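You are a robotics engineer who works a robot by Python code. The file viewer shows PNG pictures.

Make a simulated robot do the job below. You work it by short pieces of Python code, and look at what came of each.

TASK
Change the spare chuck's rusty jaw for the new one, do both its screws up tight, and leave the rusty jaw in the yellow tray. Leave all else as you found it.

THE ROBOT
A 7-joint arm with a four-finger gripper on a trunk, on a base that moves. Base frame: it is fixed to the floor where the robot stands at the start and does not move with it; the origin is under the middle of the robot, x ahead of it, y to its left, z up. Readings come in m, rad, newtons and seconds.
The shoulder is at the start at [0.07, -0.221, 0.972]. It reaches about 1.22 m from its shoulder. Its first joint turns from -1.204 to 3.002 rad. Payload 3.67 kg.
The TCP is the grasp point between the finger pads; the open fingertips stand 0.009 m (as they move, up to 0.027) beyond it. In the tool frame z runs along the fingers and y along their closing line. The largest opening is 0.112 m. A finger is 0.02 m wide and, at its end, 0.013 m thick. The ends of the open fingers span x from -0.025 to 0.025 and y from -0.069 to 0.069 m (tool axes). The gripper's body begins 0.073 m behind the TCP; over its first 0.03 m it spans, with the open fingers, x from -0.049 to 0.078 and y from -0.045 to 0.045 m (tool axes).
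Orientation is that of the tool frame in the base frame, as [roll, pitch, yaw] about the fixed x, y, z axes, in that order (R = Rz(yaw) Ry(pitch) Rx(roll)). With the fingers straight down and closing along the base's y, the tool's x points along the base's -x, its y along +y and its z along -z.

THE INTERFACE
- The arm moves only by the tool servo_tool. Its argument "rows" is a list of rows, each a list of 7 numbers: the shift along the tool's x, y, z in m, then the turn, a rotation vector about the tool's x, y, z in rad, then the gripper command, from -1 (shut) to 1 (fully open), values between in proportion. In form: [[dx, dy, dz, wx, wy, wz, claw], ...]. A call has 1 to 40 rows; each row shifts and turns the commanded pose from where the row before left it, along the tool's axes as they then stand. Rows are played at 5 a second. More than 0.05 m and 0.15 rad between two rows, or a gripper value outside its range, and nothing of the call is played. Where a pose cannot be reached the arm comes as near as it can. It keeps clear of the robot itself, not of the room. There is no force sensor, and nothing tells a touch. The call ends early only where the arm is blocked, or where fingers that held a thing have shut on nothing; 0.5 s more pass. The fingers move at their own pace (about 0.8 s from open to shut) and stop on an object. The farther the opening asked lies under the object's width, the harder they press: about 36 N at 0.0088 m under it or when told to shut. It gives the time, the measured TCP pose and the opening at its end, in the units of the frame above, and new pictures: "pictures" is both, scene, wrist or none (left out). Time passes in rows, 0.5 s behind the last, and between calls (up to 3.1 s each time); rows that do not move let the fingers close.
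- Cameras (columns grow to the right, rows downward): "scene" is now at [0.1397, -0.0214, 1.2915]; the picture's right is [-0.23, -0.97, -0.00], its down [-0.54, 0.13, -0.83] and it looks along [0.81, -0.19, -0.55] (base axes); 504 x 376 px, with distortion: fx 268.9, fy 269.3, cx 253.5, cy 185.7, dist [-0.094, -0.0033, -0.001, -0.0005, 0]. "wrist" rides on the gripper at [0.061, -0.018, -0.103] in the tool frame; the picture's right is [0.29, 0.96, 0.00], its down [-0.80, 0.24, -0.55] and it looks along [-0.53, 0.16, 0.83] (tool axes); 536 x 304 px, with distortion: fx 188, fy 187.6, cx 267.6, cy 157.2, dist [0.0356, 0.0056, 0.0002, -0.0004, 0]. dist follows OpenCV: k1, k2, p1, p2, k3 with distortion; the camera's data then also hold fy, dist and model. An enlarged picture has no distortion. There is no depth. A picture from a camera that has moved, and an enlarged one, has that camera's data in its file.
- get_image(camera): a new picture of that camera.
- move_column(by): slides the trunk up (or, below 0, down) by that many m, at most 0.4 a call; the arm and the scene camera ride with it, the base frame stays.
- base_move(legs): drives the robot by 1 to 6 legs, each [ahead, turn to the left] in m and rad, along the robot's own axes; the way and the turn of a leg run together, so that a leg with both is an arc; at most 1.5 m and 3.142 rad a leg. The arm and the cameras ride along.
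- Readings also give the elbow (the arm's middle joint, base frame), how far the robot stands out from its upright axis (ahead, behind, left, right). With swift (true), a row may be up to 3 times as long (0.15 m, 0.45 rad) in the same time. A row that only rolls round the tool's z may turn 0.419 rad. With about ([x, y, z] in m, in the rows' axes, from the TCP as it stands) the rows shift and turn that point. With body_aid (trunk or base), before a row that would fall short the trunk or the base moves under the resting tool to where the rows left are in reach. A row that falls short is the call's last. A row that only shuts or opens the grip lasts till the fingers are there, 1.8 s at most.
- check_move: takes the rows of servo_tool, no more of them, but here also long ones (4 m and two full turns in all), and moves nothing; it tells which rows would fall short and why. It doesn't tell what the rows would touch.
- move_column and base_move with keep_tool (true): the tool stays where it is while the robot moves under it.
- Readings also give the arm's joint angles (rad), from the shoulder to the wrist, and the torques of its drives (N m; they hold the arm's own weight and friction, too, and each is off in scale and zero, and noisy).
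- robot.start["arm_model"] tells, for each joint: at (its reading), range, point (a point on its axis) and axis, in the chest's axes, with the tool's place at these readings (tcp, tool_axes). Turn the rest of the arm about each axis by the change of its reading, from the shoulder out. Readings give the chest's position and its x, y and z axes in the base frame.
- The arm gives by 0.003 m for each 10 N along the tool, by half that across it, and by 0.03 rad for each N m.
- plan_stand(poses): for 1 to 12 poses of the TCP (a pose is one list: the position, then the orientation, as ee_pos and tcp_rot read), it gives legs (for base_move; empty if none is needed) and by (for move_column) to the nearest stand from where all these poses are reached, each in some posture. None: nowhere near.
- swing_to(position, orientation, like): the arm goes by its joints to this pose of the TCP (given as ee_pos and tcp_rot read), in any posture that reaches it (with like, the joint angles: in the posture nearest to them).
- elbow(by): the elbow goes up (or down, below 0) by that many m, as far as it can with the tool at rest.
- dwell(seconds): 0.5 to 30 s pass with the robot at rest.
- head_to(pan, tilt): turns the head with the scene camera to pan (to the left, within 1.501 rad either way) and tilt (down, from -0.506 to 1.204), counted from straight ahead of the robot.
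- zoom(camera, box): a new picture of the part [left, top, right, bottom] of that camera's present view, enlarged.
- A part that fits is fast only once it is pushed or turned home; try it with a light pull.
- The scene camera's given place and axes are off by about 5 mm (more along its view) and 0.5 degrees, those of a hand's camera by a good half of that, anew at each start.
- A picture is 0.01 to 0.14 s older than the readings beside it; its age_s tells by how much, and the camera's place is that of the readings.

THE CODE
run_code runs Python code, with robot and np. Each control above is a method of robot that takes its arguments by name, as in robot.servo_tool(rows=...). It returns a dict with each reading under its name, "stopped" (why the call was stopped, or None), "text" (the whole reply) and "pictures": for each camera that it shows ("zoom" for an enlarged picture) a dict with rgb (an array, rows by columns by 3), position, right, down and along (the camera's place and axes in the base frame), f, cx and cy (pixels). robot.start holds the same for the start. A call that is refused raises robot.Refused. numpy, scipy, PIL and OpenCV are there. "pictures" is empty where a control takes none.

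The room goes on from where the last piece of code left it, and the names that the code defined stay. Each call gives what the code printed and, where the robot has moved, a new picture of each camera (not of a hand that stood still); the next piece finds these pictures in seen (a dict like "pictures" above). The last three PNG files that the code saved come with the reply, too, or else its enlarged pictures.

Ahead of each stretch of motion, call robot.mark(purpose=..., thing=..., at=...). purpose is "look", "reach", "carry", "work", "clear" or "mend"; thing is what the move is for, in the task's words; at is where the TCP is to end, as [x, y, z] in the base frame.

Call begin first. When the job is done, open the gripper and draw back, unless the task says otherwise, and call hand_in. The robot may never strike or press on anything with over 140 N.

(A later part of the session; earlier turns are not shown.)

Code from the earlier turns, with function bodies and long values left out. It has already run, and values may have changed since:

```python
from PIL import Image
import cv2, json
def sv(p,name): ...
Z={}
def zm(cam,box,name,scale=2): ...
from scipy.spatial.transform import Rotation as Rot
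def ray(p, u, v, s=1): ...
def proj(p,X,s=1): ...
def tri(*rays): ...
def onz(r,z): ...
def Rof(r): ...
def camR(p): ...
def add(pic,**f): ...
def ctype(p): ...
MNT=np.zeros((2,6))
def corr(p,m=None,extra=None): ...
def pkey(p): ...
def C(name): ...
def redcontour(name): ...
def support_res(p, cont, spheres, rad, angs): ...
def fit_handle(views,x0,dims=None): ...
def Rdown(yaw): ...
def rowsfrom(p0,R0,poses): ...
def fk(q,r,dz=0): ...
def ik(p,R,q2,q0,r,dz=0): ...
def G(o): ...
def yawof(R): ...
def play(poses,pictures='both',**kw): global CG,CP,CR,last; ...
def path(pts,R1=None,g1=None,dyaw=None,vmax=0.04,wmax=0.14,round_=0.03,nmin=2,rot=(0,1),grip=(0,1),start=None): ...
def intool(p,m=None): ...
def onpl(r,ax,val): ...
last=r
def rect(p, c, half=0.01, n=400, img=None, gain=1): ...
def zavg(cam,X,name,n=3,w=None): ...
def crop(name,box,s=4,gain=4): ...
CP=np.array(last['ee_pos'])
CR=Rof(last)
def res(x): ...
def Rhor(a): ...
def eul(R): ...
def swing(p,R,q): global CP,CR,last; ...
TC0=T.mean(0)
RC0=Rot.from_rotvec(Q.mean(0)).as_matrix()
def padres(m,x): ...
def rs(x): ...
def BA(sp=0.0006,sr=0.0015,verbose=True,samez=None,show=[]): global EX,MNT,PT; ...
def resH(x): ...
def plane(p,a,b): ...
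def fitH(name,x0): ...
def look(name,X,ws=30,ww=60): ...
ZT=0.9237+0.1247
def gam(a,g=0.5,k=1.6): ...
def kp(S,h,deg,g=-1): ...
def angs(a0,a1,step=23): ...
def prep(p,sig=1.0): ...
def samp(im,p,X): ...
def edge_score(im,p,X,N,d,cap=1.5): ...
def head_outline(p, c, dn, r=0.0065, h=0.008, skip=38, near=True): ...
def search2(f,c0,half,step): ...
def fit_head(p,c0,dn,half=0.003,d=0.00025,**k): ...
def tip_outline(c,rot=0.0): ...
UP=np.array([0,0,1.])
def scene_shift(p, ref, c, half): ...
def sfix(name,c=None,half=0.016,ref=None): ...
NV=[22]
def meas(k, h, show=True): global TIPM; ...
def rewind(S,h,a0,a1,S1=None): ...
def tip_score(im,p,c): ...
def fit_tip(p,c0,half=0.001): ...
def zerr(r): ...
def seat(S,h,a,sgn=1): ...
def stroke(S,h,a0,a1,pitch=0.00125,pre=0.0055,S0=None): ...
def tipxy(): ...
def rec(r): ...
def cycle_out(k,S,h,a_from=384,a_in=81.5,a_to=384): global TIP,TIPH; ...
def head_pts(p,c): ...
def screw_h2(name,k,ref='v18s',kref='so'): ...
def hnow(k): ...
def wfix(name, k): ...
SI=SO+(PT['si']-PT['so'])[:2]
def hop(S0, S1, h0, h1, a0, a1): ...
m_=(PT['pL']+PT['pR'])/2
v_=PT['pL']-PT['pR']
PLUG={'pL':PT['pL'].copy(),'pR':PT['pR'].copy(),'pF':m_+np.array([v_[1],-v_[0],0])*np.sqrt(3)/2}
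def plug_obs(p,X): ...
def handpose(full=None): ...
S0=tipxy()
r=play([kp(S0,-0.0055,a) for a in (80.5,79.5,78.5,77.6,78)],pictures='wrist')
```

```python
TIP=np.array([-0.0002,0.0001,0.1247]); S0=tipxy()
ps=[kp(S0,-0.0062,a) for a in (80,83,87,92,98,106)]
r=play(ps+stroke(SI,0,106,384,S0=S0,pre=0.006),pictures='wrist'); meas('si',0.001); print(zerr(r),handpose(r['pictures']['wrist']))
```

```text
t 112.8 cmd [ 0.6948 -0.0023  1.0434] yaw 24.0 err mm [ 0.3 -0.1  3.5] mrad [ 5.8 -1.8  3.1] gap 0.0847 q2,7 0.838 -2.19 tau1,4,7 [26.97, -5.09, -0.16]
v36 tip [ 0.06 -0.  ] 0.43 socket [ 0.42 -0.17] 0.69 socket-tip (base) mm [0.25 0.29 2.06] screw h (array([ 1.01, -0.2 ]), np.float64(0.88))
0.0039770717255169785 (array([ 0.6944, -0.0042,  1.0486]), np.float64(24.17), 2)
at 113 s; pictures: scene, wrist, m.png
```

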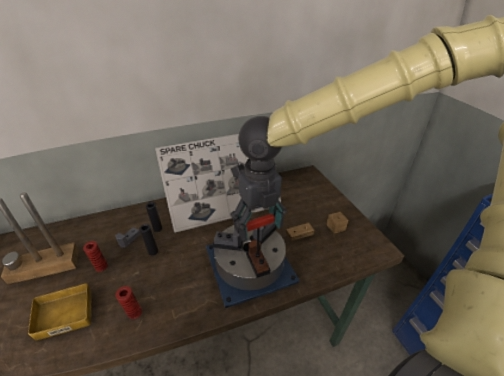

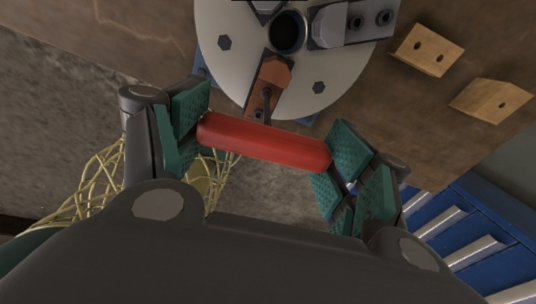

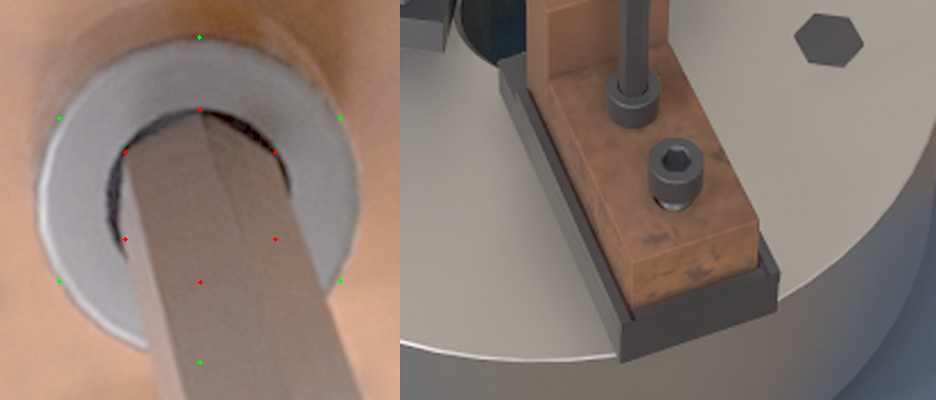

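```python
def seat(S,h,a,sgn=1):
    ps=[kp(S,h+0.0005,a),kp(S,h-0.001,a),kp(S,h-0.0026,a),kp(S,h-0.0042,a+0.8*sgn),kp(S,h-0.005,a+2*sgn),kp(S,h-0.0052,a+3.4*sgn),kp(S,h-0.0052,a+5*sgn)]
    r=play(ps,pictures='wrist'); e=zerr(r); hp=handpose(r['pictures']['wrist']); print('z err',round(e*1e3,1),'plug depth',None if hp is None else round((ZT+h-hp[0][2])*1e3,1)); return e<0.0032
h=0.00105
for i in range(3):
    if not cycle_out('si',SI,h): break
    h1=hnow('si'); print('rise',h1-h); done=h1-h<0.0007; h=h1
    if done: break
```

```text
t 117.2 cmd [ 0.6955 -0.0012  1.0507] yaw 81.5 err mm [1.1 0.1 2.9] mrad [1.4 2.4 0.6] gap 0.0847 q2,7 -0.222 1.524 tau1,4,7 [29.66, -9.81, -0.21]
v37 tip [ 1.12 -0.2 ] 0.54 socket [-0.45 -0.05] 0.61 socket-tip (base) mm [-0.08 -1.57 -4.01] screw h (array([ 1.07, -0.14]), np.float64(0.88))
t 118.9 cmd [ 0.6954 -0.0025  1.0442] yaw 86.5 err mm [ 1.2 -0.4  1.8] mrad [1.  0.5 0.3] gap 0.0847 q2,7 -0.195 1.461 tau1,4,7 [29.52, -10.56, -0.08]
z err 1.9 plug depth -0.2
t 122.3 cmd [ 0.6947 -0.0024  1.045 ] yaw 24.0 err mm [0.1 0.3 2.5] mrad [ 4.4 -3.5 -3.9] gap 0.0847 q2,7 0.831 -2.187 tau1,4,7 [25.63, -5.31, -0.27]
v38 tip [0.34 0.07] 0.42 socket [ 0.83 -0.08] 0.7 socket-tip (base) mm [0.38 0.32 2.67] screw h (array([ 2.07, -0.17]), np.float64(0.86))
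rise 0.0010199999999999999
t 126.3 cmd [ 0.6956 -0.0025  1.0518] yaw 81.5 err mm [-0.9  1.   1.4] mrad [1.1 0.4 0.6] gap 0.0847 q2,7 -0.232 1.508 tau1,4,7 [29.1, -9.84, -0.17]
v39 tip [ 1.35 -0.18] 0.57 socket [0.76 0.3 ] 0.59 socket-tip (base) mm [ 0.39 -0.66 -3.7 ] screw h (array([ 2.03, -0.05]), np.float64(0.86))
t 128.0 cmd [ 0.696  -0.0031  1.0453] yaw 86.5 err mm [0.3 2.6 1.9] mrad [ 0.2  3.6 -1.7] gap 0.0847 q2,7 -0.208 1.45 tau1,4,7 [29.39, -9.9, -0.13]
z err 2.3 plug depth -0.6
t 131.5 cmd [ 0.6942 -0.0029  1.046 ] yaw 24.0 err mm [-0.  -0.4  3.3] mrad [ 5.9  0.4 -3.9] gap 0.0847 q2,7 0.834 -2.19 tau1,4,7 [26.79, -5.86, -0.13]
v40 tip [ 1.31 -0.04] 0.48 socket [ 1.7  -0.16] 0.7 socket-tip (base) mm [0.31 0.26 2.53] screw h (array([ 3.17, -0.11]), np.float64(0.85))
rise 0.0011000000000000003
t 135.7 cmd [ 0.6955 -0.0028  1.0529] yaw 81.5 err mm [-1.  -0.   2.7] mrad [ 4.  -0.   0.6] gap 0.0847 q2,7 -0.227 1.506 tau1,4,7 [28.97, -9.79, -0.17]
v41 tip [ 1.93 -0.2 ] 0.66 socket [0.97 0.07] 0.61 socket-tip (base) mm [ 0.12 -0.97 -4.31] screw h (array([ 3.06, -0.08]), np.float64(0.83))
t 137.4 cmd [ 0.6958 -0.0036  1.0464] yaw 86.5 err mm [0.5 0.8 2.4] mrad [-4.8  3.9  1.3] gap 0.0847 q2,7 -0.211 1.452 tau1,4,7 [28.71, -10.2, -0.17]
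z err 2.4 plug depth 0.2
t 140.8 cmd [ 0.6941 -0.003   1.0471] yaw 24.0 err mm [1.1 0.7 3.5] mrad [10.8 -0.7 -5.9] gap 0.0847 q2,7 0.836 -2.185 tau1,4,7 [25.28, -5.85, -0.08]
v42 tip [ 0.   -0.01] 0.45 socket [ 0.15 -0.08] 0.7 socket-tip (base) mm [0.1  0.11 1.46] screw h (array([ 4.14, -0.13]), np.float64(0.82))
rise 0.0009699999999999995
at 141 s; pictures: scene, wrist, m.png
```

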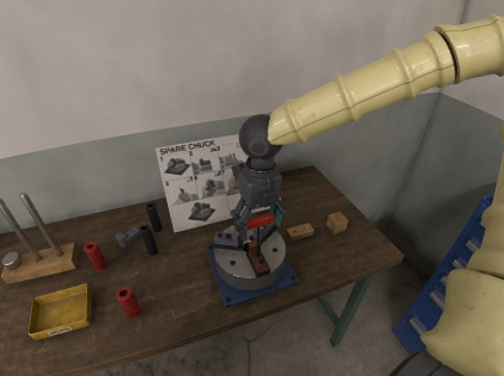

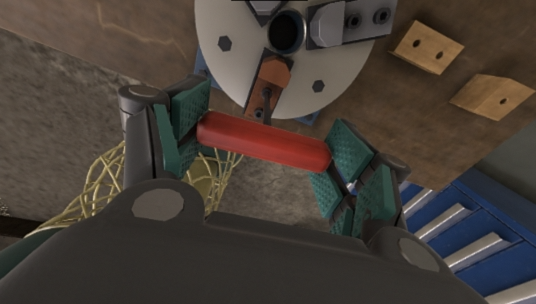

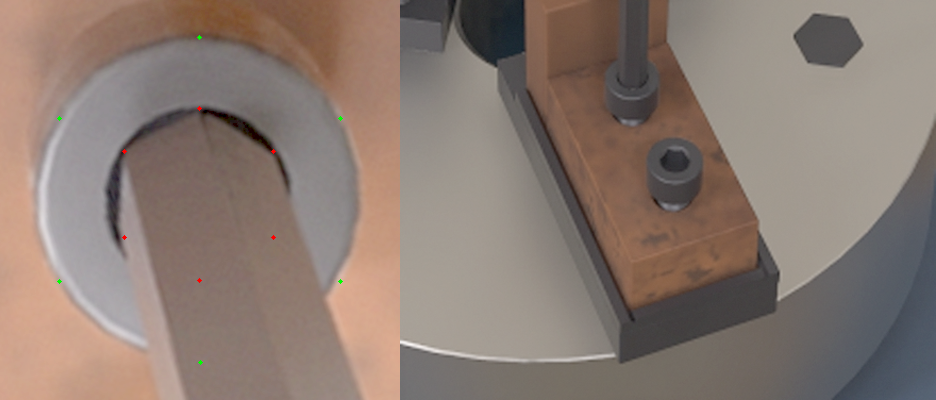

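```python
CP=CP+[0,0,0.0024]; TIPH=np.array([0.0008,0,0.1247])
ok=cycle_out('si',SI,0.00415); print(hnow('si'),screw_h2('v%ds'%NV[0],'so'))
Image.fromarray(np.hstack([gam(rect(sfix('v%ds'%n),PT['si']+UP*h0/1e3,0.014,330),0.6,1.3) for n,h0 in((40,3.12),(42,4.16),(NV[0],5.2))])).save('r.png')
```

```text
t 144.8 cmd [ 0.6954 -0.0022  1.0538] yaw 81.5 err mm [ 0.6 -0.1  0.8] mrad [ 3.4  2.1 -0.4] gap 0.0847 q2,7 -0.223 1.513 tau1,4,7 [29.71, -9.4, -0.2]
v43 tip [ 1.55 -0.1 ] 0.58 socket [ 0.55 -0.42] 0.61 socket-tip (base) mm [-0.47 -0.94 -2.09] screw h (array([ 4.07, -0.01]), np.float64(0.83))
t 146.5 cmd [ 0.6951 -0.003   1.0474] yaw 86.5 err mm [0.3 0.6 1.7] mrad [ 3.   0.4 -0.7] gap 0.0847 q2,7 -0.202 1.456 tau1,4,7 [27.78, -8.61, -0.17]
z err 2.2 plug depth 0.7
t 149.9 cmd [ 0.6943 -0.0027  1.0481] yaw 24.0 err mm [0.8 0.7 2.5] mrad [ 2.6 -4.3  3.1] gap 0.0847 q2,7 0.84 -2.189 tau1,4,7 [26.12, -5.4, -0.23]
v44 tip [-0.14  0.18] 0.42 socket [ 0.52 -0.06] 0.71 socket-tip (base) mm [0.48 0.48 3.15] screw h (array([4.57, 0.07]), np.float64(0.8))
0.00457 (array([4.77, 0.08]), np.float64(0.91))
at 150 s; pictures: scene, wrist, m.png, r.png
```

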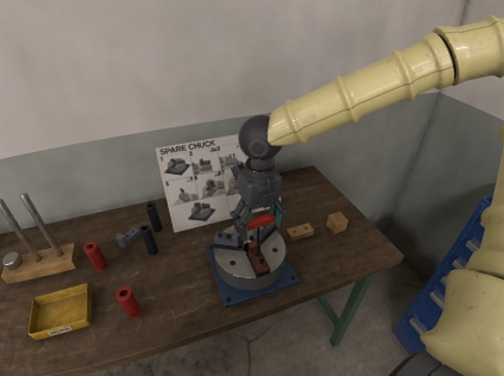

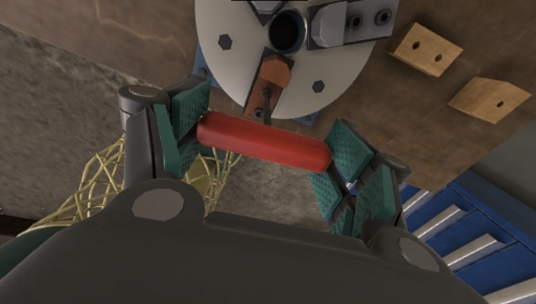

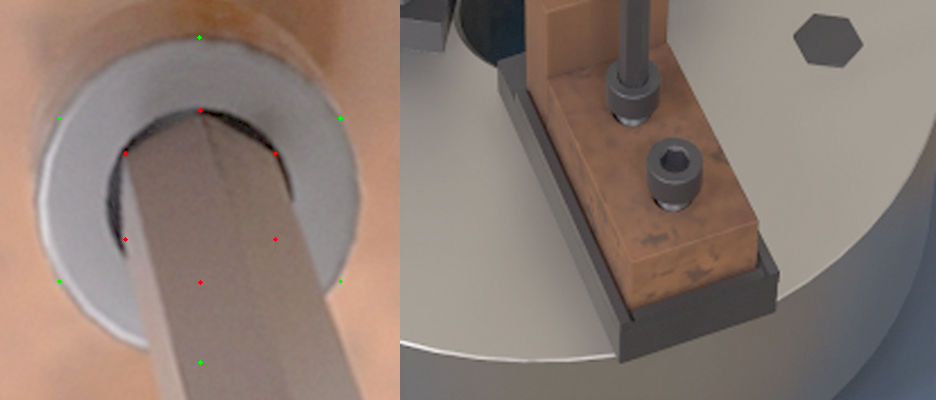

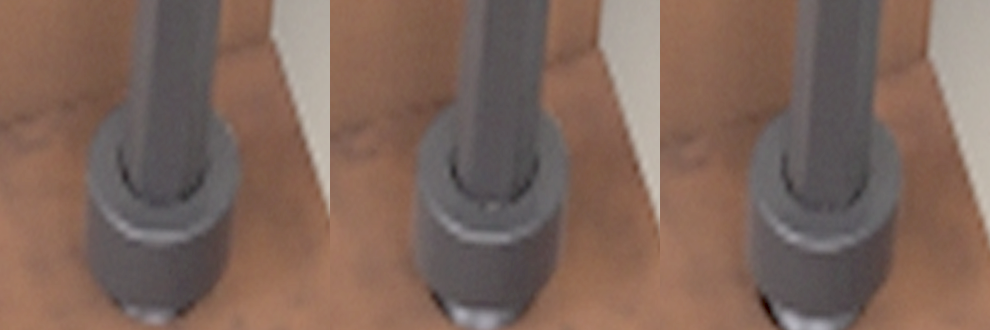

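```python
TIP=np.array([0.0008,0,0.1247]); R1=Rdown(np.radians(335)); P=PT['kh']+[0,0,0.004]-R1@TIP
ps=[(CP+[0,0,z],CR,-1) for z in (0.003,0.008)]
ps+=path([CP+[0,0,0.04],[0.80,-0.17,1.07],np.r_[P[:2],1.02],P],R1,vmax=0.03,rot=(0.1,0.85),start=ps[-1])
c=robot.check_move(rows=rowsfrom(CP,CR,ps))['text']; print(c)
def circ_fit(p,c0,r,half=0.003,a0=-125,a1=125,d=0.0003,cap=3):
    im=prep(p); A=np.radians(np.arange(a0,a1,5))-0.28; N=np.stack([np.cos(A),np.sin(A),0*A],1)
    return search2(lambda c:edge_score(im,p,c+N*r,N,d,cap),np.array(c0,float),half,0.00025)
def meas_block():
    global TIPM
    q=robot.zoom(camera='wrist',box=[238,76,298,110])['pictures']['zoom']; p=intool(q)
    zr=(last['ee_pos'][2]+(q['position']-Rof(last)@TC0)[2])/2
    t,st=fit_tip(p,[0,0,0.1247],half=0.003); o,so_=circ_fit(p,[0,0,zr-0.8485],0.00385); TIPM=t
    d=Rof(last)@(o-t); print('tip',t,st,'hole',o,so_,'d',d*1e3)
    A=gam(rect(p,o,half=0.008,n=400),0.7,1.3)
    for c,r_,col in((o,0.00385,(0,255,0)),(onz((p['position'],t-p['position']),o[2]),0.00346,(255,0,0))):
        for a in np.radians(np.arange(0,360,60)):
            X=c+r_*np.array([np.cos(a),np.sin(a),0])-o; cv2.circle(A,(int(round(199.5-X[1]*24937)),int(round(199.5-X[0]*24937))),2,col,-1)
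    Image.fromarray(A[:,::-1]).save('m.png'); return d
if c.startswith('every'):
    robot.mark(purpose='carry',thing='hex key to its block',at=[0.9,-0.3036,0.931])
    r=play(ps); d=meas_block()
```

```text
every row is in reach
t 154.3 cmd [ 0.8991 -0.3033  0.9782] yaw -25.0 err mm [-1.7  1.2  1.4] mrad [-3.7  0.6 -6.7] gap 0.0847 q2,7 1.491 -1.946 tau1,4,7 [22.5, -0.49, -0.25]
tip [ 0.001  -0.      0.1247] 0.9238107766536297 hole [ 0.0027 -0.0027  0.1316] 0.9024341441355501 d [ 2.7098  1.6596 -6.8716]
at 154 s; pictures: scene, wrist, m.png
```

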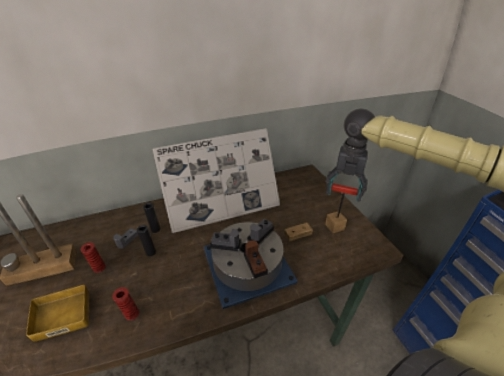

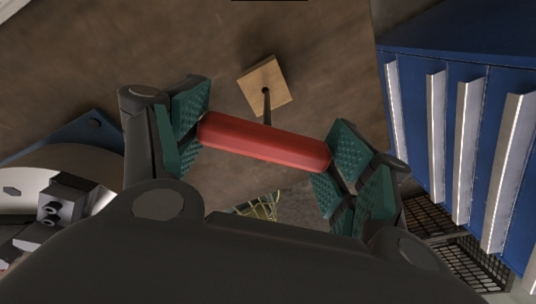

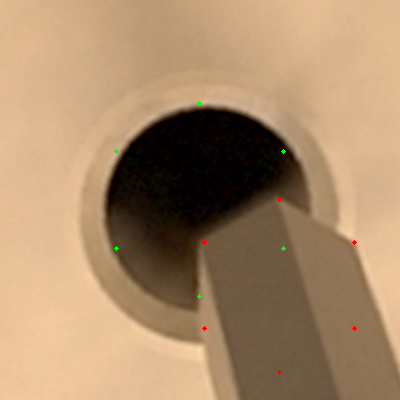

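```python
print(last['elbow'],last['joint angles'],last['chest axes'],last['robot x, y, heading'])
P=CP+[0.0021,0.0014,0]; z0=0.8495+0.1247
ps=[(np.r_[P[:2],z0+z],CR,-1) for z in (0.003,0.001,-0.002,-0.005,-0.009,-0.016,-0.025,-0.034,-0.041,-0.0445)]
r=play(ps[:5],pictures='wrist'); e=zerr(r); print(e)
if e<0.004: r=play(ps[5:]); print(zerr(r))
zavg('scene',PT['kh']+[0,0,0.04],'sc45',n=1,w=84)
```

```text
[0.5186, -0.5941, 1.2274] [2.606, 1.491, 0.506, 1.843, -1.524, -1.531, -1.946] [[0.904, 0.4275, -0.0003], [-0.4275, 0.904, 0.0093], [0.0042, -0.0083, 1.0]] [0.0879, 0.0202, 0.439]
t 156.3 cmd [ 0.9012 -0.3019  0.9652] yaw -25.0 err mm [-1.6  1.1  2.9] mrad [-8.1 -1.7 -3.7] gap 0.0847 q2,7 1.489 -1.955 tau1,4,7 [22.24, 0.14, -0.25]
0.0022201797722435357
t 158.2 cmd [ 0.9012 -0.3019  0.9297] yaw -25.0 err mm [-1.3 -1.5  1.9] mrad [-3.3  1.5 -4.7] gap 0.0847 q2,7 1.482 -1.958 tau1,4,7 [23.29, 0.4, -0.09]
0.0017446872143201952
at 158 s; pictures: scene, wrist, sc45.png
```

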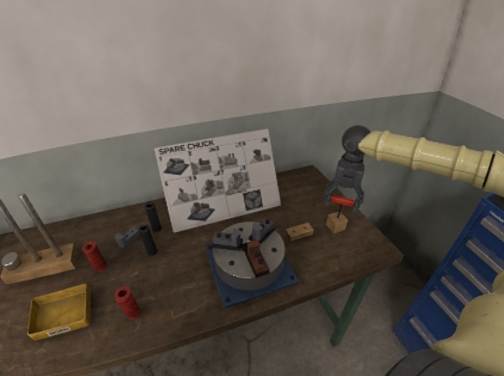

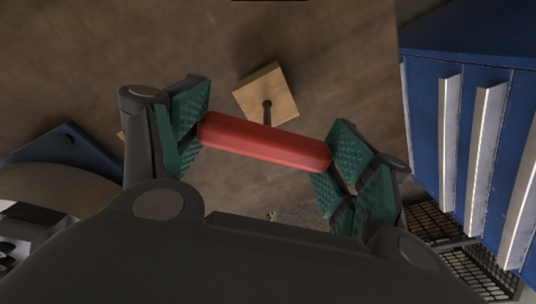

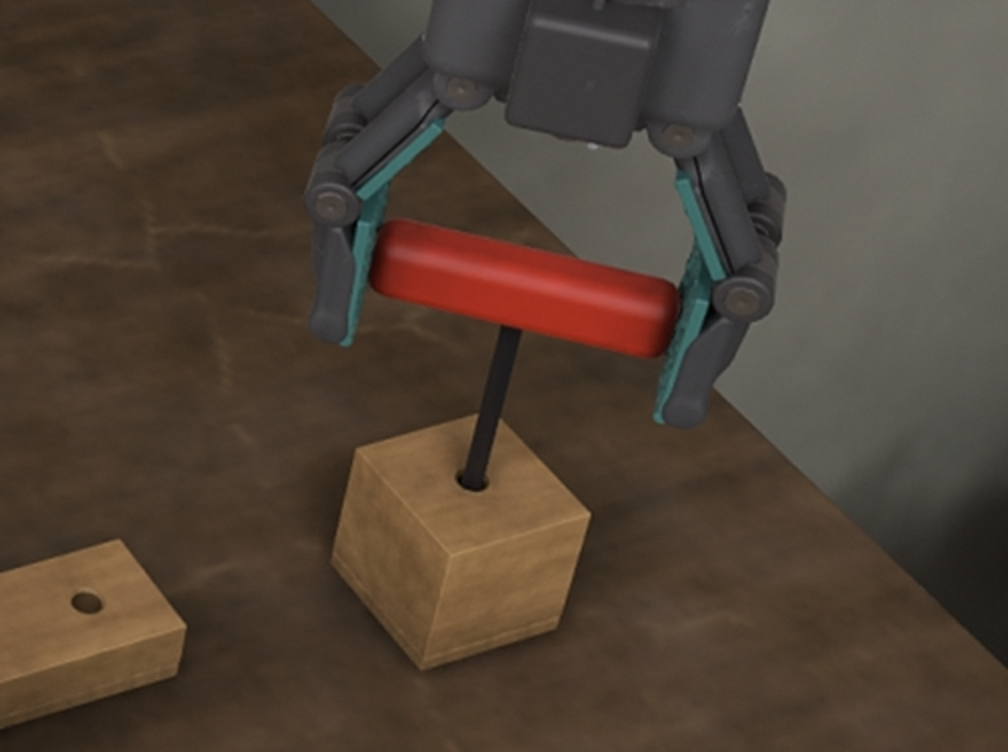

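```python
JA=np.arctan2(*(PT['si']-PT['so'])[1::-1]); print(np.degrees(JA)); JA=np.radians(17.7)
RJ=Rdown(JA); GS=np.array([0.015,0,0])
P=np.r_[PT['so'][:2],0.968]-RJ@GS
robot.mark(purpose='clear',thing='hex key',at=(CP+[0,0,0.05]).tolist())
ps=[(CP,CR,G(0.102)),(CP+[0,0,0.008],CR,G(0.104)),(CP+[0,0,0.025],CR,G(0.104))]
ps2=path([CP+[0,0,0.075],np.r_[P[:2],1.0],P],RJ,G(0.028),vmax=0.04,rot=(0.1,0.85),grip=(0.2,0.85),start=ps[-1])
c=robot.check_move(rows=rowsfrom(CP,CR,ps+ps2))['text']; print(c)
if c.startswith('every'):
    play(ps[:1],pictures=None)
    robot.mark(purpose='reach',thing='outer screw',at=[P[0],P[1],0.9455])
    r=play(ps[1:]+ps2); zm('wrist',[190,60,360,156],'w46'); zavg('scene',PT['so']+[0,0,0.01],'sc46',n=1,w=50)
```

```text
17.61235102502879
every row is in reach
t 159.6 cmd [ 0.9012 -0.3019  0.9297] yaw -25.0 err mm [-0.2 -2.4  0.7] mrad [-2.3  1.1 -4.7] gap 0.1017 q2,7 1.484 -1.969 tau1,4,7 [21.86, -0.43, -0.21]
t 163.3 cmd [ 0.6561 -0.0147  0.968 ] yaw 17.7 err mm [-1.7  0.9  0.8] mrad [-0.3  3.  -4.9] gap 0.0279 q2,7 1.052 -1.857 tau1,4,7 [27.06, -2.27, -0.24]
at 163 s; pictures: scene, wrist, w46.png, sc46.png
```

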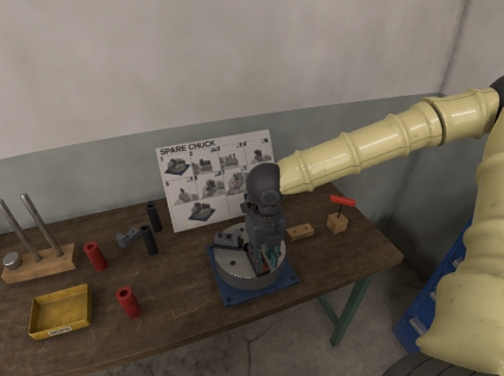

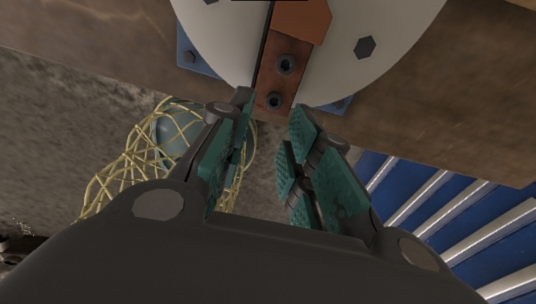

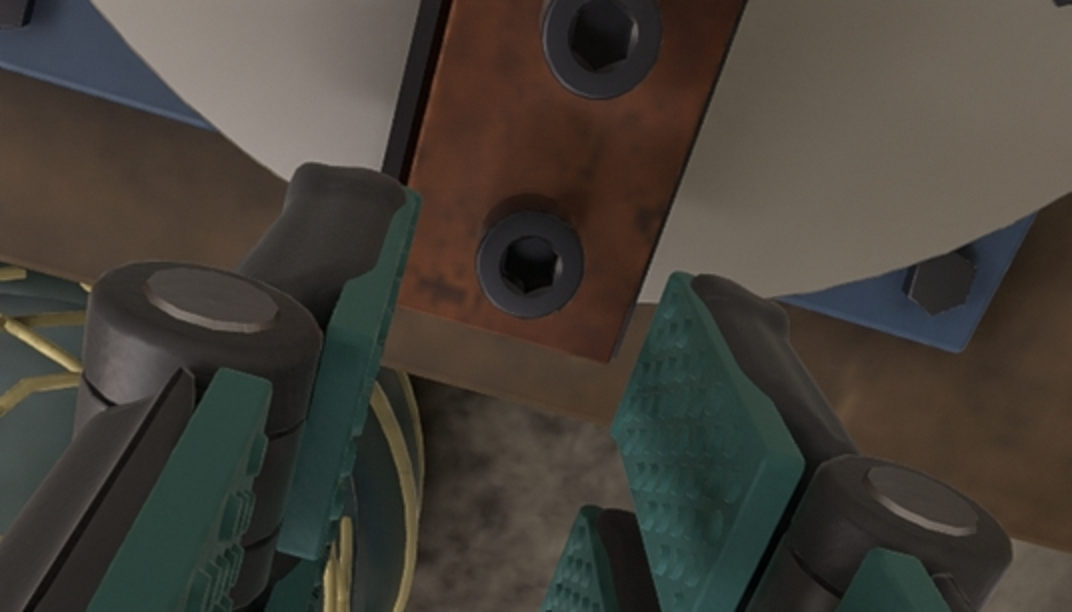

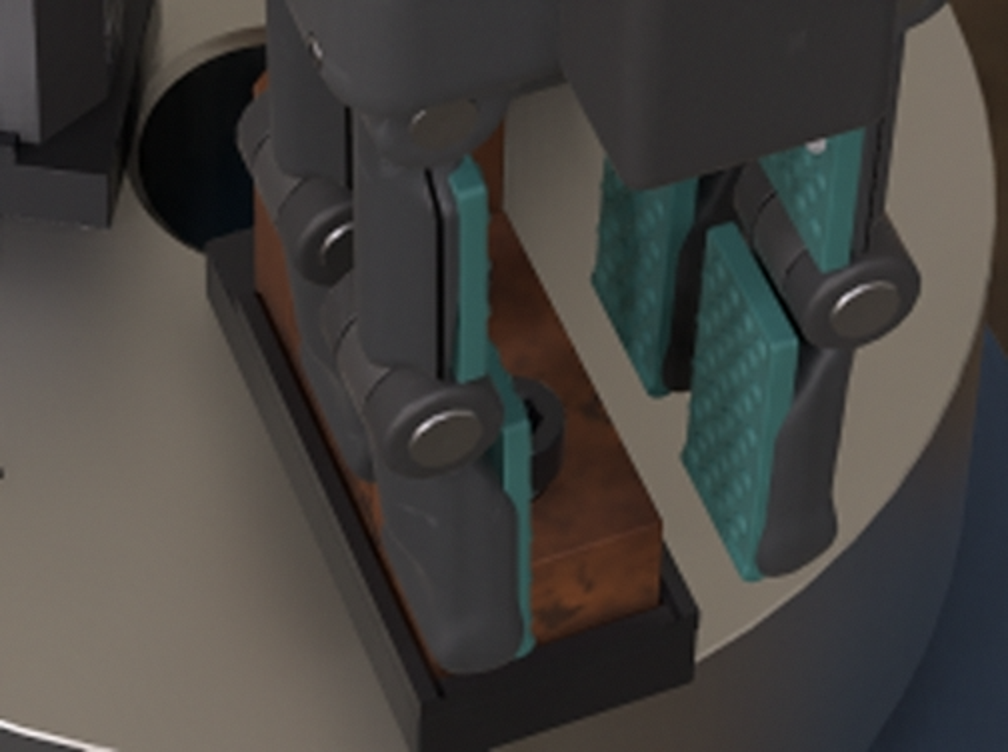

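```python
p=intool(Z['w46'])
for z in (0.038,0.040,0.042):
    a=onz(ray(p,530,264,2),z);b=onz(ray(p,602,36,2),z); print(z,a,b,np.linalg.norm(a-b),np.linalg.norm(onz(ray(p,477,264,2),z)-onz(ray(p,583,264,2),z)))
print(zerr(last),CP[2]+zerr(last)-0.9285)
a=onz(ray(p,530,264,2),0.0403); d=CR@(a-GS); print(d)
P=np.r_[CP[:2]+d[:2],0.9448]
r=play(path([P],g1=G(0.024),vmax=0.008)+[(P,CR,G(0.024))],pictures='wrist'); zm('wrist',[190,60,360,156],'w47')
print(fit_head(intool(Z['w47']),[0.015,0,CP[2]+zerr(r)-0.9285],UP))
```

```text
0.038 [0.0183 0.0003 0.038 ] [0.0436 0.0003 0.038 ] 0.025315915036921172 0.012445709562535932
0.04 [0.0177 0.0006 0.04  ] [0.0434 0.0005 0.04  ] 0.025677755354513172 0.012623596061767656
0.042 [0.0171 0.0008 0.042 ] [0.0432 0.0008 0.042 ] 0.026039595672105155 0.01280148256099938
0.0006971220214577745 0.040197122021457754
[ 0.0027  0.0002 -0.0403]
t 164.9 cmd [ 0.6587 -0.0145  0.9448] yaw 17.7 err mm [0.9 0.4 1.3] mrad [ 1.6  3.6 -4.9] gap 0.0243 q2,7 1.042 -1.848 tau1,4,7 [27.19, -1.35, -0.28]
(array([ 0.0129, -0.0009,  0.0172]), np.float64(0.6022168275326143))
at 165 s; pictures: scene, wrist, w47.png
```

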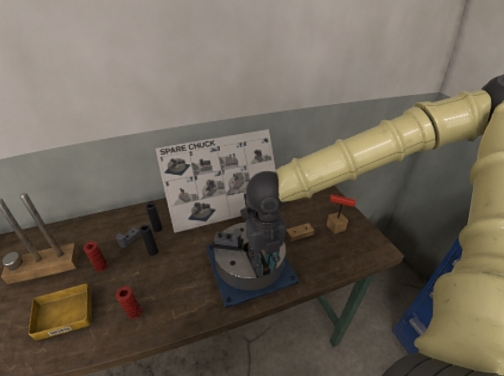

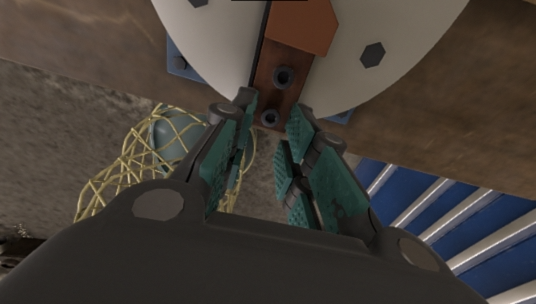

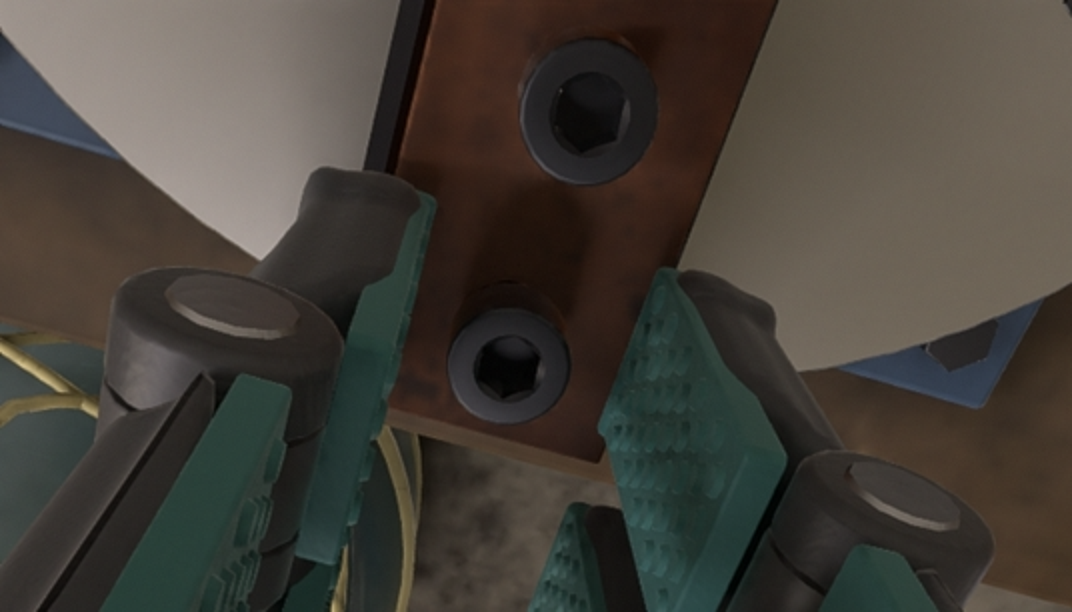

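```python
p=intool(Z['w47'])
for z in (0.016,0.018,0.02):
    a=onz(ray(p,509,364,2),z);b=onz(ray(p,589,112,2),z); print(z,a,b,np.linalg.norm(a-b))
P=CP+CR@[-0.0012,-0.0006,0]
robot.mark(purpose='work',thing='outer screw, pulled out',at=(P+[0,0,0.04]).tolist())
r=play([(P,CR,G(0.021)),(P,CR,-1),(P+[0,0,0.002],CR,-1),(P+[0,0,0.005],CR,-1),(P+[0,0,0.009],CR,-1)],pictures='wrist'); print(zerr(r))
if not r['stopped'] and r['finger_gap']>0.009 and zerr(r)>-0.003:
    r=play(path([P+[0,0,0.042]],vmax=0.012)); 
zm('wrist',[190,60,360,156],'w48'); zavg('scene',PT['so']+[0,0,0.01],'sc48',n=1,w=50)
```

```text
0.016 [ 0.0139 -0.0012  0.016 ] [ 0.0394 -0.0014  0.016 ] 0.025504390110309992
0.018 [ 0.0132 -0.001   0.018 ] [ 0.0391 -0.0011  0.018 ] 0.025936929418891308
0.02 [ 0.0124 -0.0007  0.02  ] [ 0.0388 -0.0008  0.02  ] 0.026369468727472638
t 166.4 cmd [ 0.6574 -0.0142  0.9538] yaw 17.7 err mm [-0.9  0.5  1.2] mrad [ 1.6  3.6 -4.9] gap 0.013 q2,7 1.042 -1.854 tau1,4,7 [26.97, -1.41, -0.22]
0.0017279731650143848
t 167.5 cmd [ 0.6574 -0.0142  0.9868] yaw 17.7 err mm [0.8 0.1 0.6] mrad [ 1.6  3.6 -4.9] gap 0.013 q2,7 1.061 -1.881 tau1,4,7 [26.08, -3.26, -0.23]
at 168 s; pictures: scene, wrist, w48.png, sc48.png
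```

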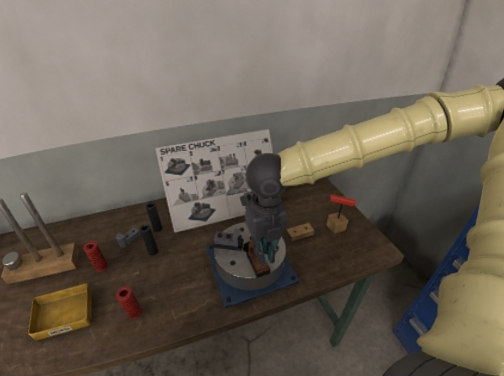

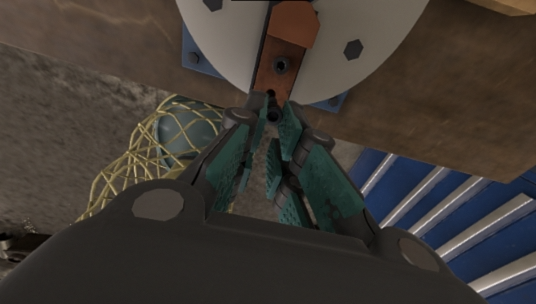

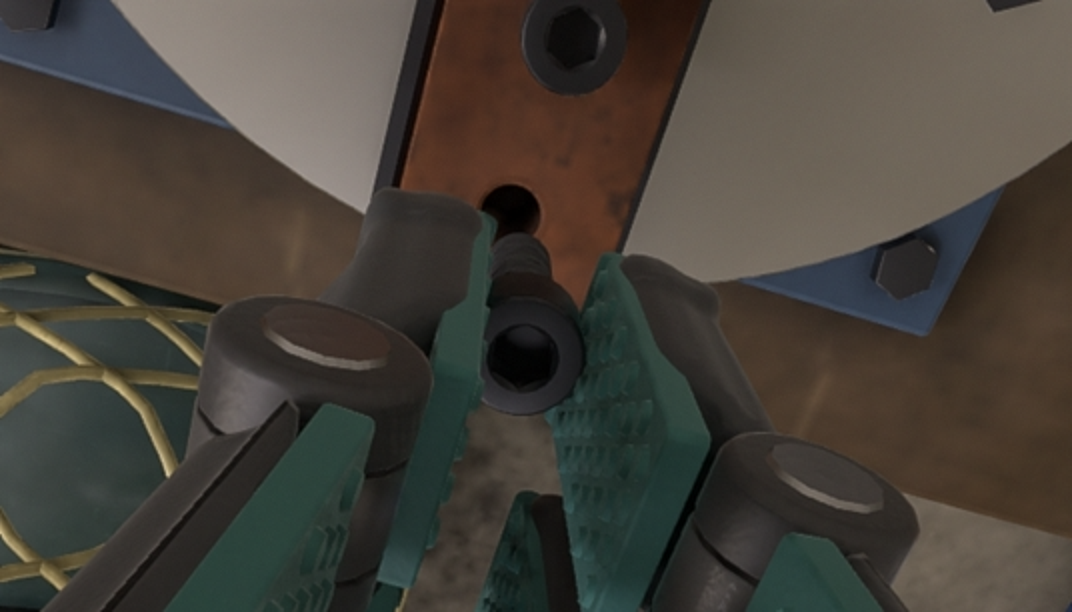

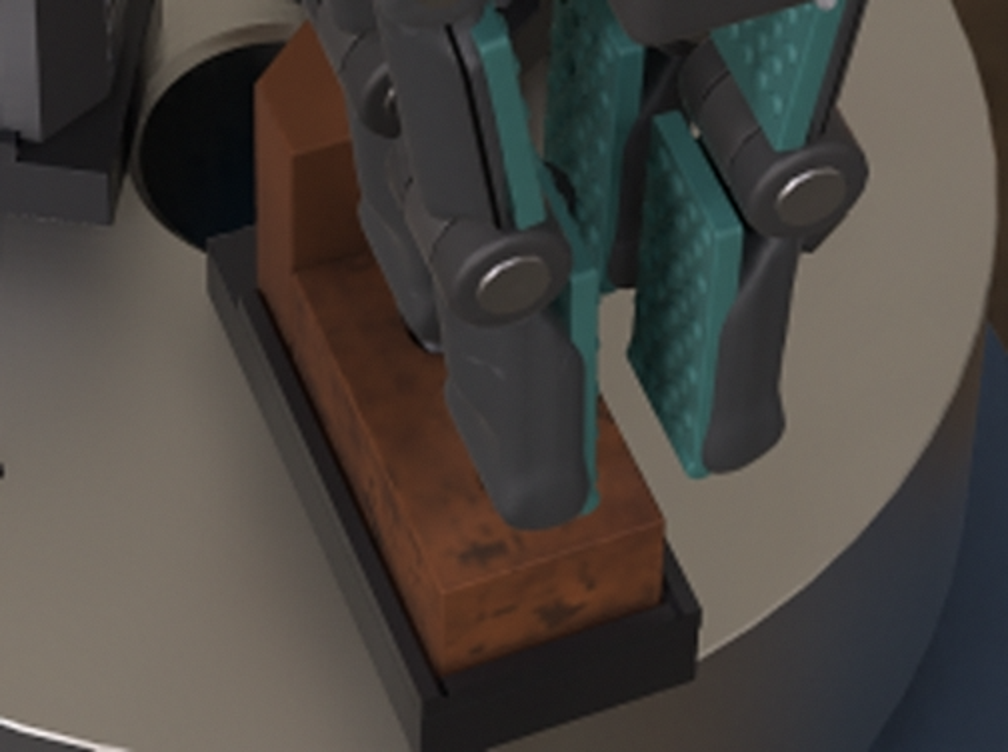

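```python
p=intool(Z['w48']); hd=onz(ray(p,524,356,2),0.018); print(hd,onpl(ray(p,521,233,2),0,hd[0]+0.0039),onpl(ray(p,521,233,2),0,hd[0]+0.0033)); print('hole',onz(ray(p,511,212,2),0.9877-0.9157),np.linalg.norm(onz(ray(p,482,212,2),0.072)-onz(ray(p,541,212,2),0.072)))
ST=np.array([hd[0],0,0.051]); RH=Rdown(np.radians(-17))
P=PT['hR']+[0,0,0.008]-RH@ST
ps=path([[0.70,-0.10,0.99],np.r_[P[:2]-[0.02,0],0.95],np.r_[P[:2],0.905],P],RH,vmax=0.03,rot=(0.05,0.8))
c=robot.check_move(rows=rowsfrom(CP,CR,ps))['text']; print(c)
def look2(name,X,box=[230,70,320,135],ws=34):
    a=zm('wrist',box,name+'w'); b=zavg('scene',X,name+'s',n=1,w=ws)
    for k,q in((name+'w',a),(name+'s',b)):
        Image.fromarray(cv2.resize(gam(q['rgb'],0.6,1.15),None,fx=2,fy=2,interpolation=cv2.INTER_CUBIC)).save(k+'.png')
if c.startswith('every'):
    robot.mark(purpose='carry',thing='outer screw to the screw block',at=(P-[0,0,0.023]).tolist())
    r=play(ps); look2('v49',PT['hR']+[0,0,0.01])
```

```text
[0.0144 0.0003 0.018 ] [ 0.0183 -0.0005  0.0498] [ 0.0177 -0.0002  0.0522]
hole [ 0.0151 -0.0004  0.072 ] 0.00840867372730906
every row is in reach
t 171.5 cmd [ 0.8689 -0.1809  0.8802] yaw -17.0 err mm [-0.7  2.4 -1. ] mrad [ 2.4  2.4 -0.3] gap 0.013 q2,7 1.248 -1.859 tau1,4,7 [26.99, -1.5, -0.16]
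at 172 s; pictures: scene, wrist, v49w.png, v49s.png
```

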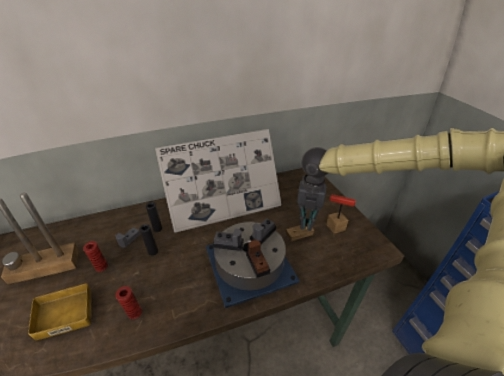

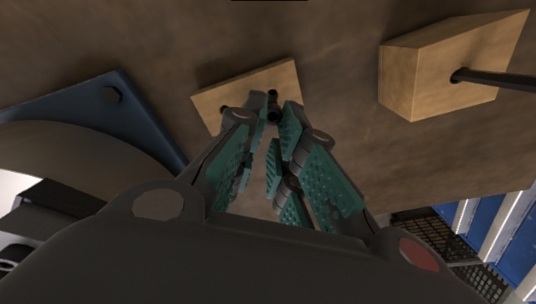

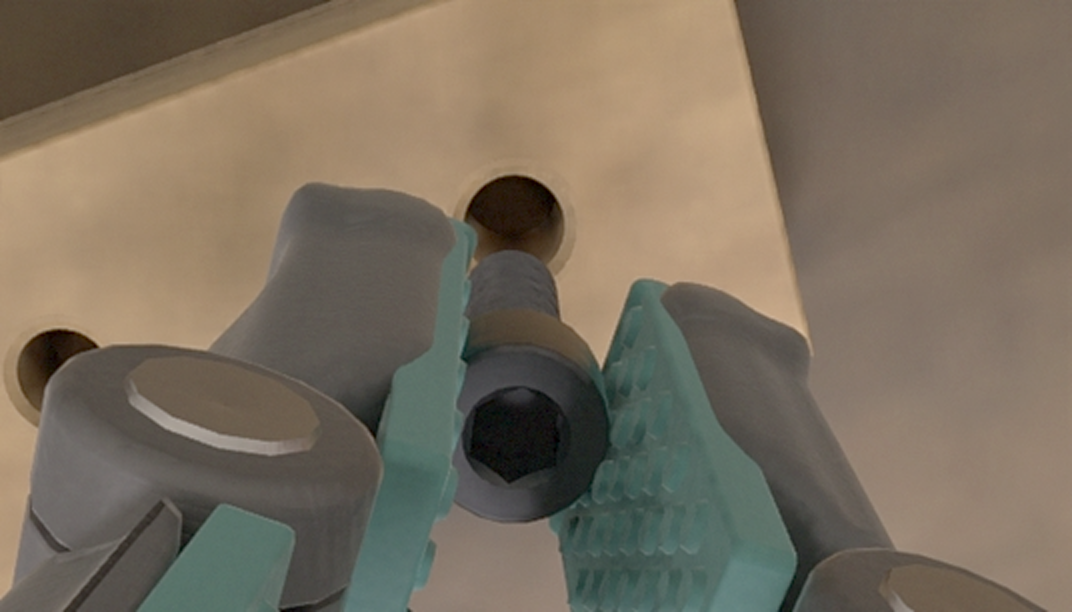

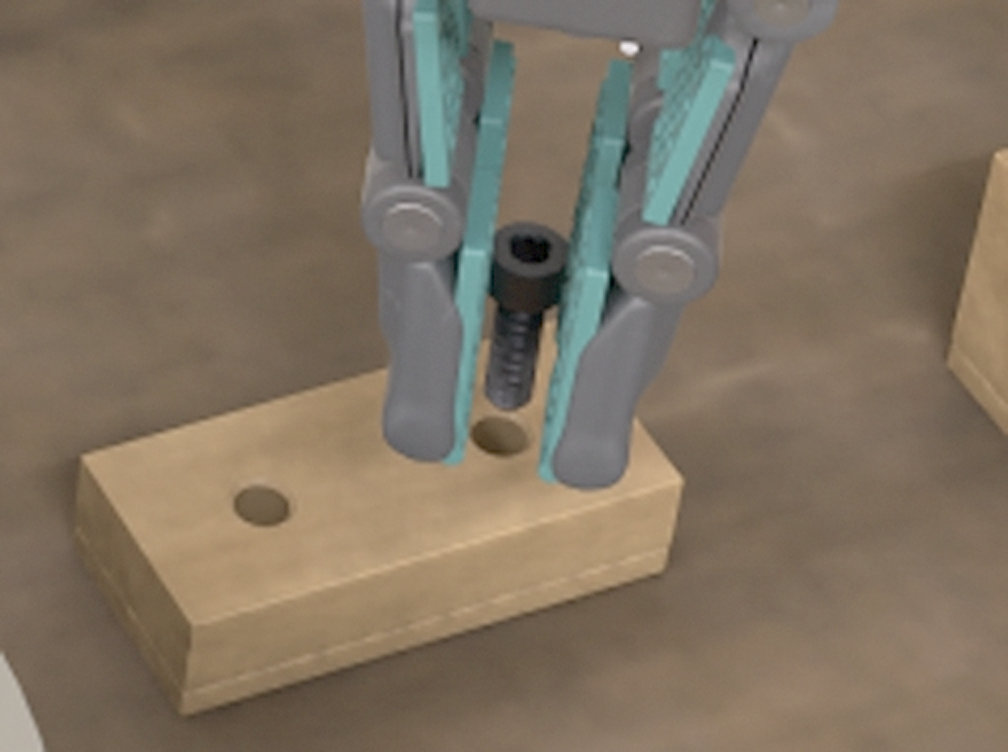

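```python
def t2(n,w,s): return tri(ray(C(n+'w'),*w,2),ray(C(n+'s'),*s,2))
ho=t2('v49',(513,222),(500,435));ti=t2('v49',(512,293),(508,394));he=t2('v49',(520,433),(530,247)); print(ho,ti,he, ti[0]-ho[0],he[0]-ti[0])
d=ho[0]-ti[0]; P=CP+d
r=play([(P+[0,0,z],CR,-1) for z in (0.005,0.002,0,-0.002,-0.005)],pictures='wrist'); e=zerr(r); print(e)
if e<0.0028:
    r=play([(P+[0,0,z],CR,-1) for z in (-0.009,-0.013,-0.0155)]); print(zerr(r))
look2('v50',PT['hR']+[0,0,0.01])
```

```text
(array([ 0.8827, -0.1853,  0.8217]), [0.0007, 0.0007]) (array([ 0.8802, -0.1848,  0.8339]), [0.0008, 0.0008]) (array([ 0.8806, -0.1845,  0.8666]), [0.0009, 0.0009]) [-0.0026  0.0005  0.0121] [0.0004 0.0003 0.0328]
t 172.8 cmd [ 0.8715 -0.1814  0.8631] yaw -17.0 err mm [-0.4  0.3  0.5] mrad [ 2.4  2.4 -0.3] gap 0.013 q2,7 1.237 -1.864 tau1,4,7 [28.25, -2.08, -0.17]
0.000634557921828649
t 173.7 cmd [ 0.8715 -0.1814  0.8526] yaw -17.0 err mm [-0.5 -1.3  1.6] mrad [ 2.8  0.2 -0.3] gap 0.013 q2,7 1.232 -1.862 tau1,4,7 [26.56, -1.5, -0.21]
0.002162843961638017
at 174 s; pictures: scene, wrist, v50w.png, v50s.png
```

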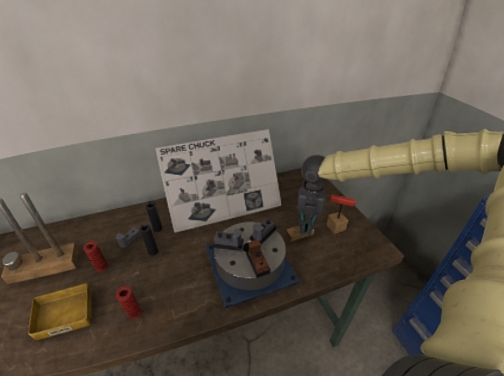

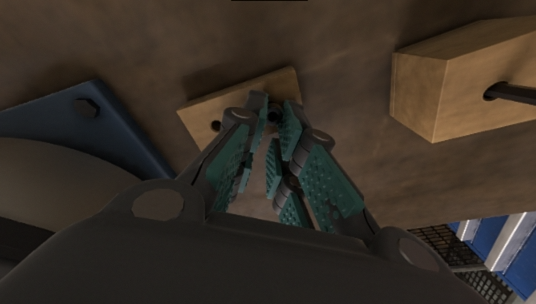

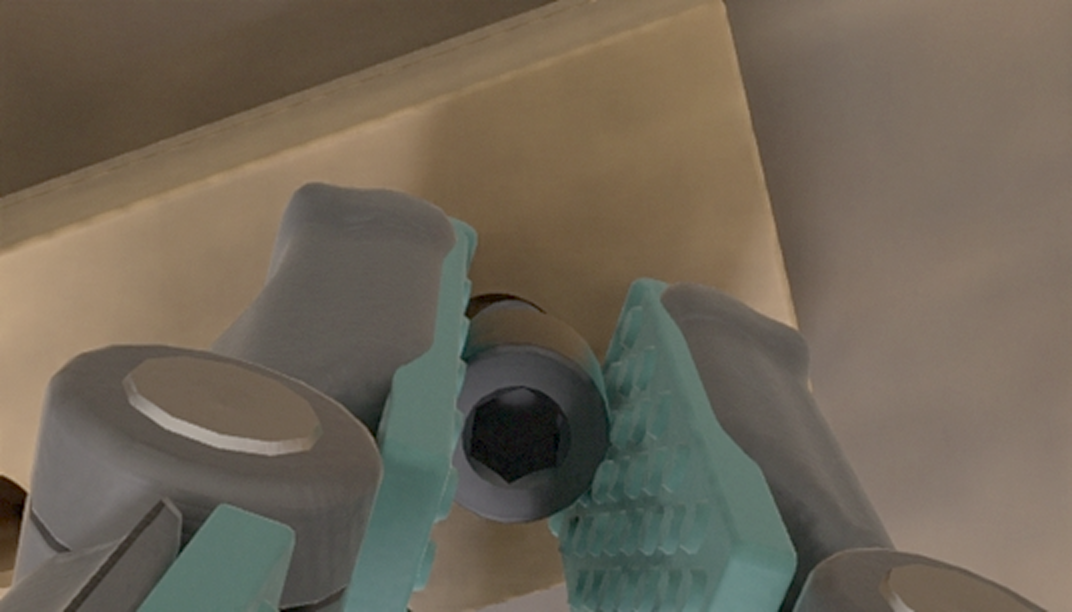

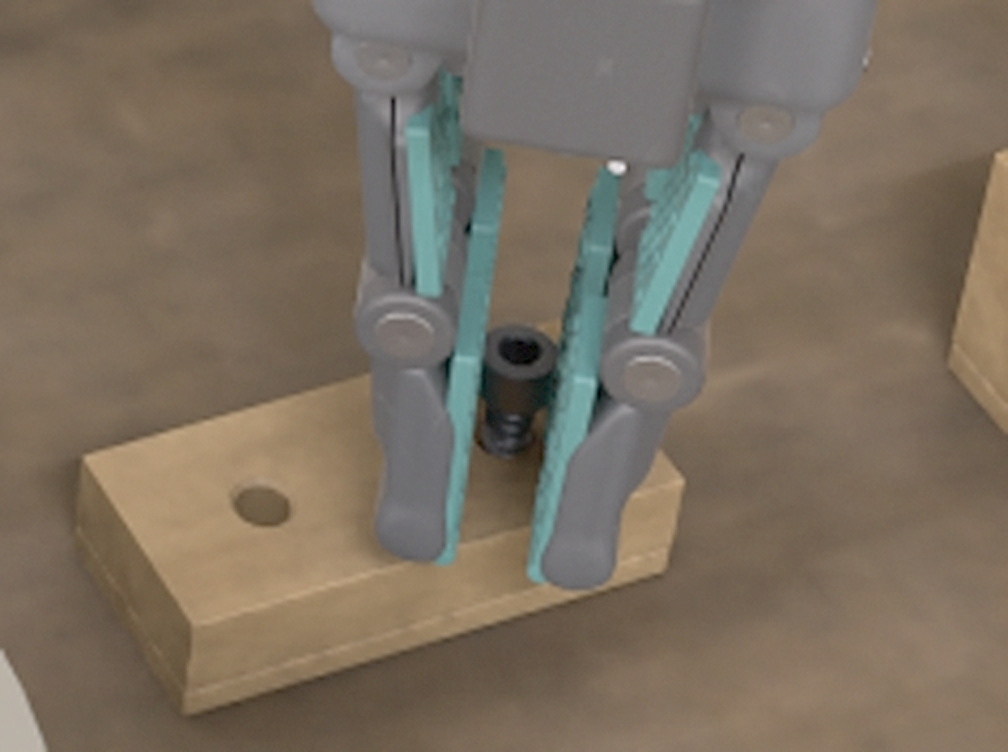

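```python
p=intool(Z['v49w'])
for z in (0.058,0.061,0.064): print(z,np.linalg.norm(onz(ray(p,513,222,2),z)-onz(ray(p,58,373,2),z)),onz(ray(p,513,222,2),z))
for z in (0.014,0.018,0.021): print(z,np.linalg.norm(onz(ray(p,520,344,2),z)-onz(ray(p,520,523,2),z)))
print(np.linalg.norm(PT['hL']-PT['hR']))
P=np.r_[PT['si'][:2]+[0.001,0.0003],0.962]-RJ@GS
robot.mark(purpose='clear',thing='outer screw',at=(CP+[0,0,0.03]).tolist())
play([(CP,CR,G(0.024))],pictures=None)
ps=path([CP+[0,0,0.06],[0.80,-0.14,0.985],np.r_[P[:2]+[-0.003,-0.005],0.99],P],RJ,vmax=0.04,rot=(0.15,0.85))
c=robot.check_move(rows=rowsfrom(CP,CR,ps))['text']; print(c)
if c.startswith('every'):
    robot.mark(purpose='reach',thing='inner screw',at=[P[0],P[1],0.945])
    r=play(ps); zm('wrist',[190,60,360,156],'w51'); print(fit_head(intool(Z['w51']),[0.015,0,CP[2]+zerr(r)+0.001-0.9285],UP,half=0.005)); zavg('scene',PT['hR'],'sc51',n=1,w=50)
```

```text
0.058 0.04379313234978772 [ 0.0186 -0.0004  0.058 ]
0.061 0.04461461987203886 [ 0.0178 -0.0001  0.061 ]
0.064 0.045436107394289986 [0.0171 0.0002 0.064 ]
0.014 0.012739819063703842
0.018 0.013179393514975362
0.021 0.013509074353429008
0.04411915279535298
t 174.5 cmd [ 0.8715 -0.1814  0.8526] yaw -17.0 err mm [-0.7 -1.3  1.4] mrad [ 2.2 -1.7 -2.3] gap 0.0236 q2,7 1.232 -1.861 tau1,4,7 [28.8, -1.47, -0.17]
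every row is in reach
t 177.3 cmd [ 0.6819 -0.0065  0.962 ] yaw 17.7 err mm [0.4 0.3 1.2] mrad [-0.6 -3.3 -3.9] gap 0.0236 q2,7 1.012 -1.901 tau1,4,7 [28.74, -2.9, -0.21]
(array([0.0134, 0.0005, 0.0364]), np.float64(0.6171351243869849))
at 177 s; pictures: scene, wrist, w51.png, sc51.png
```

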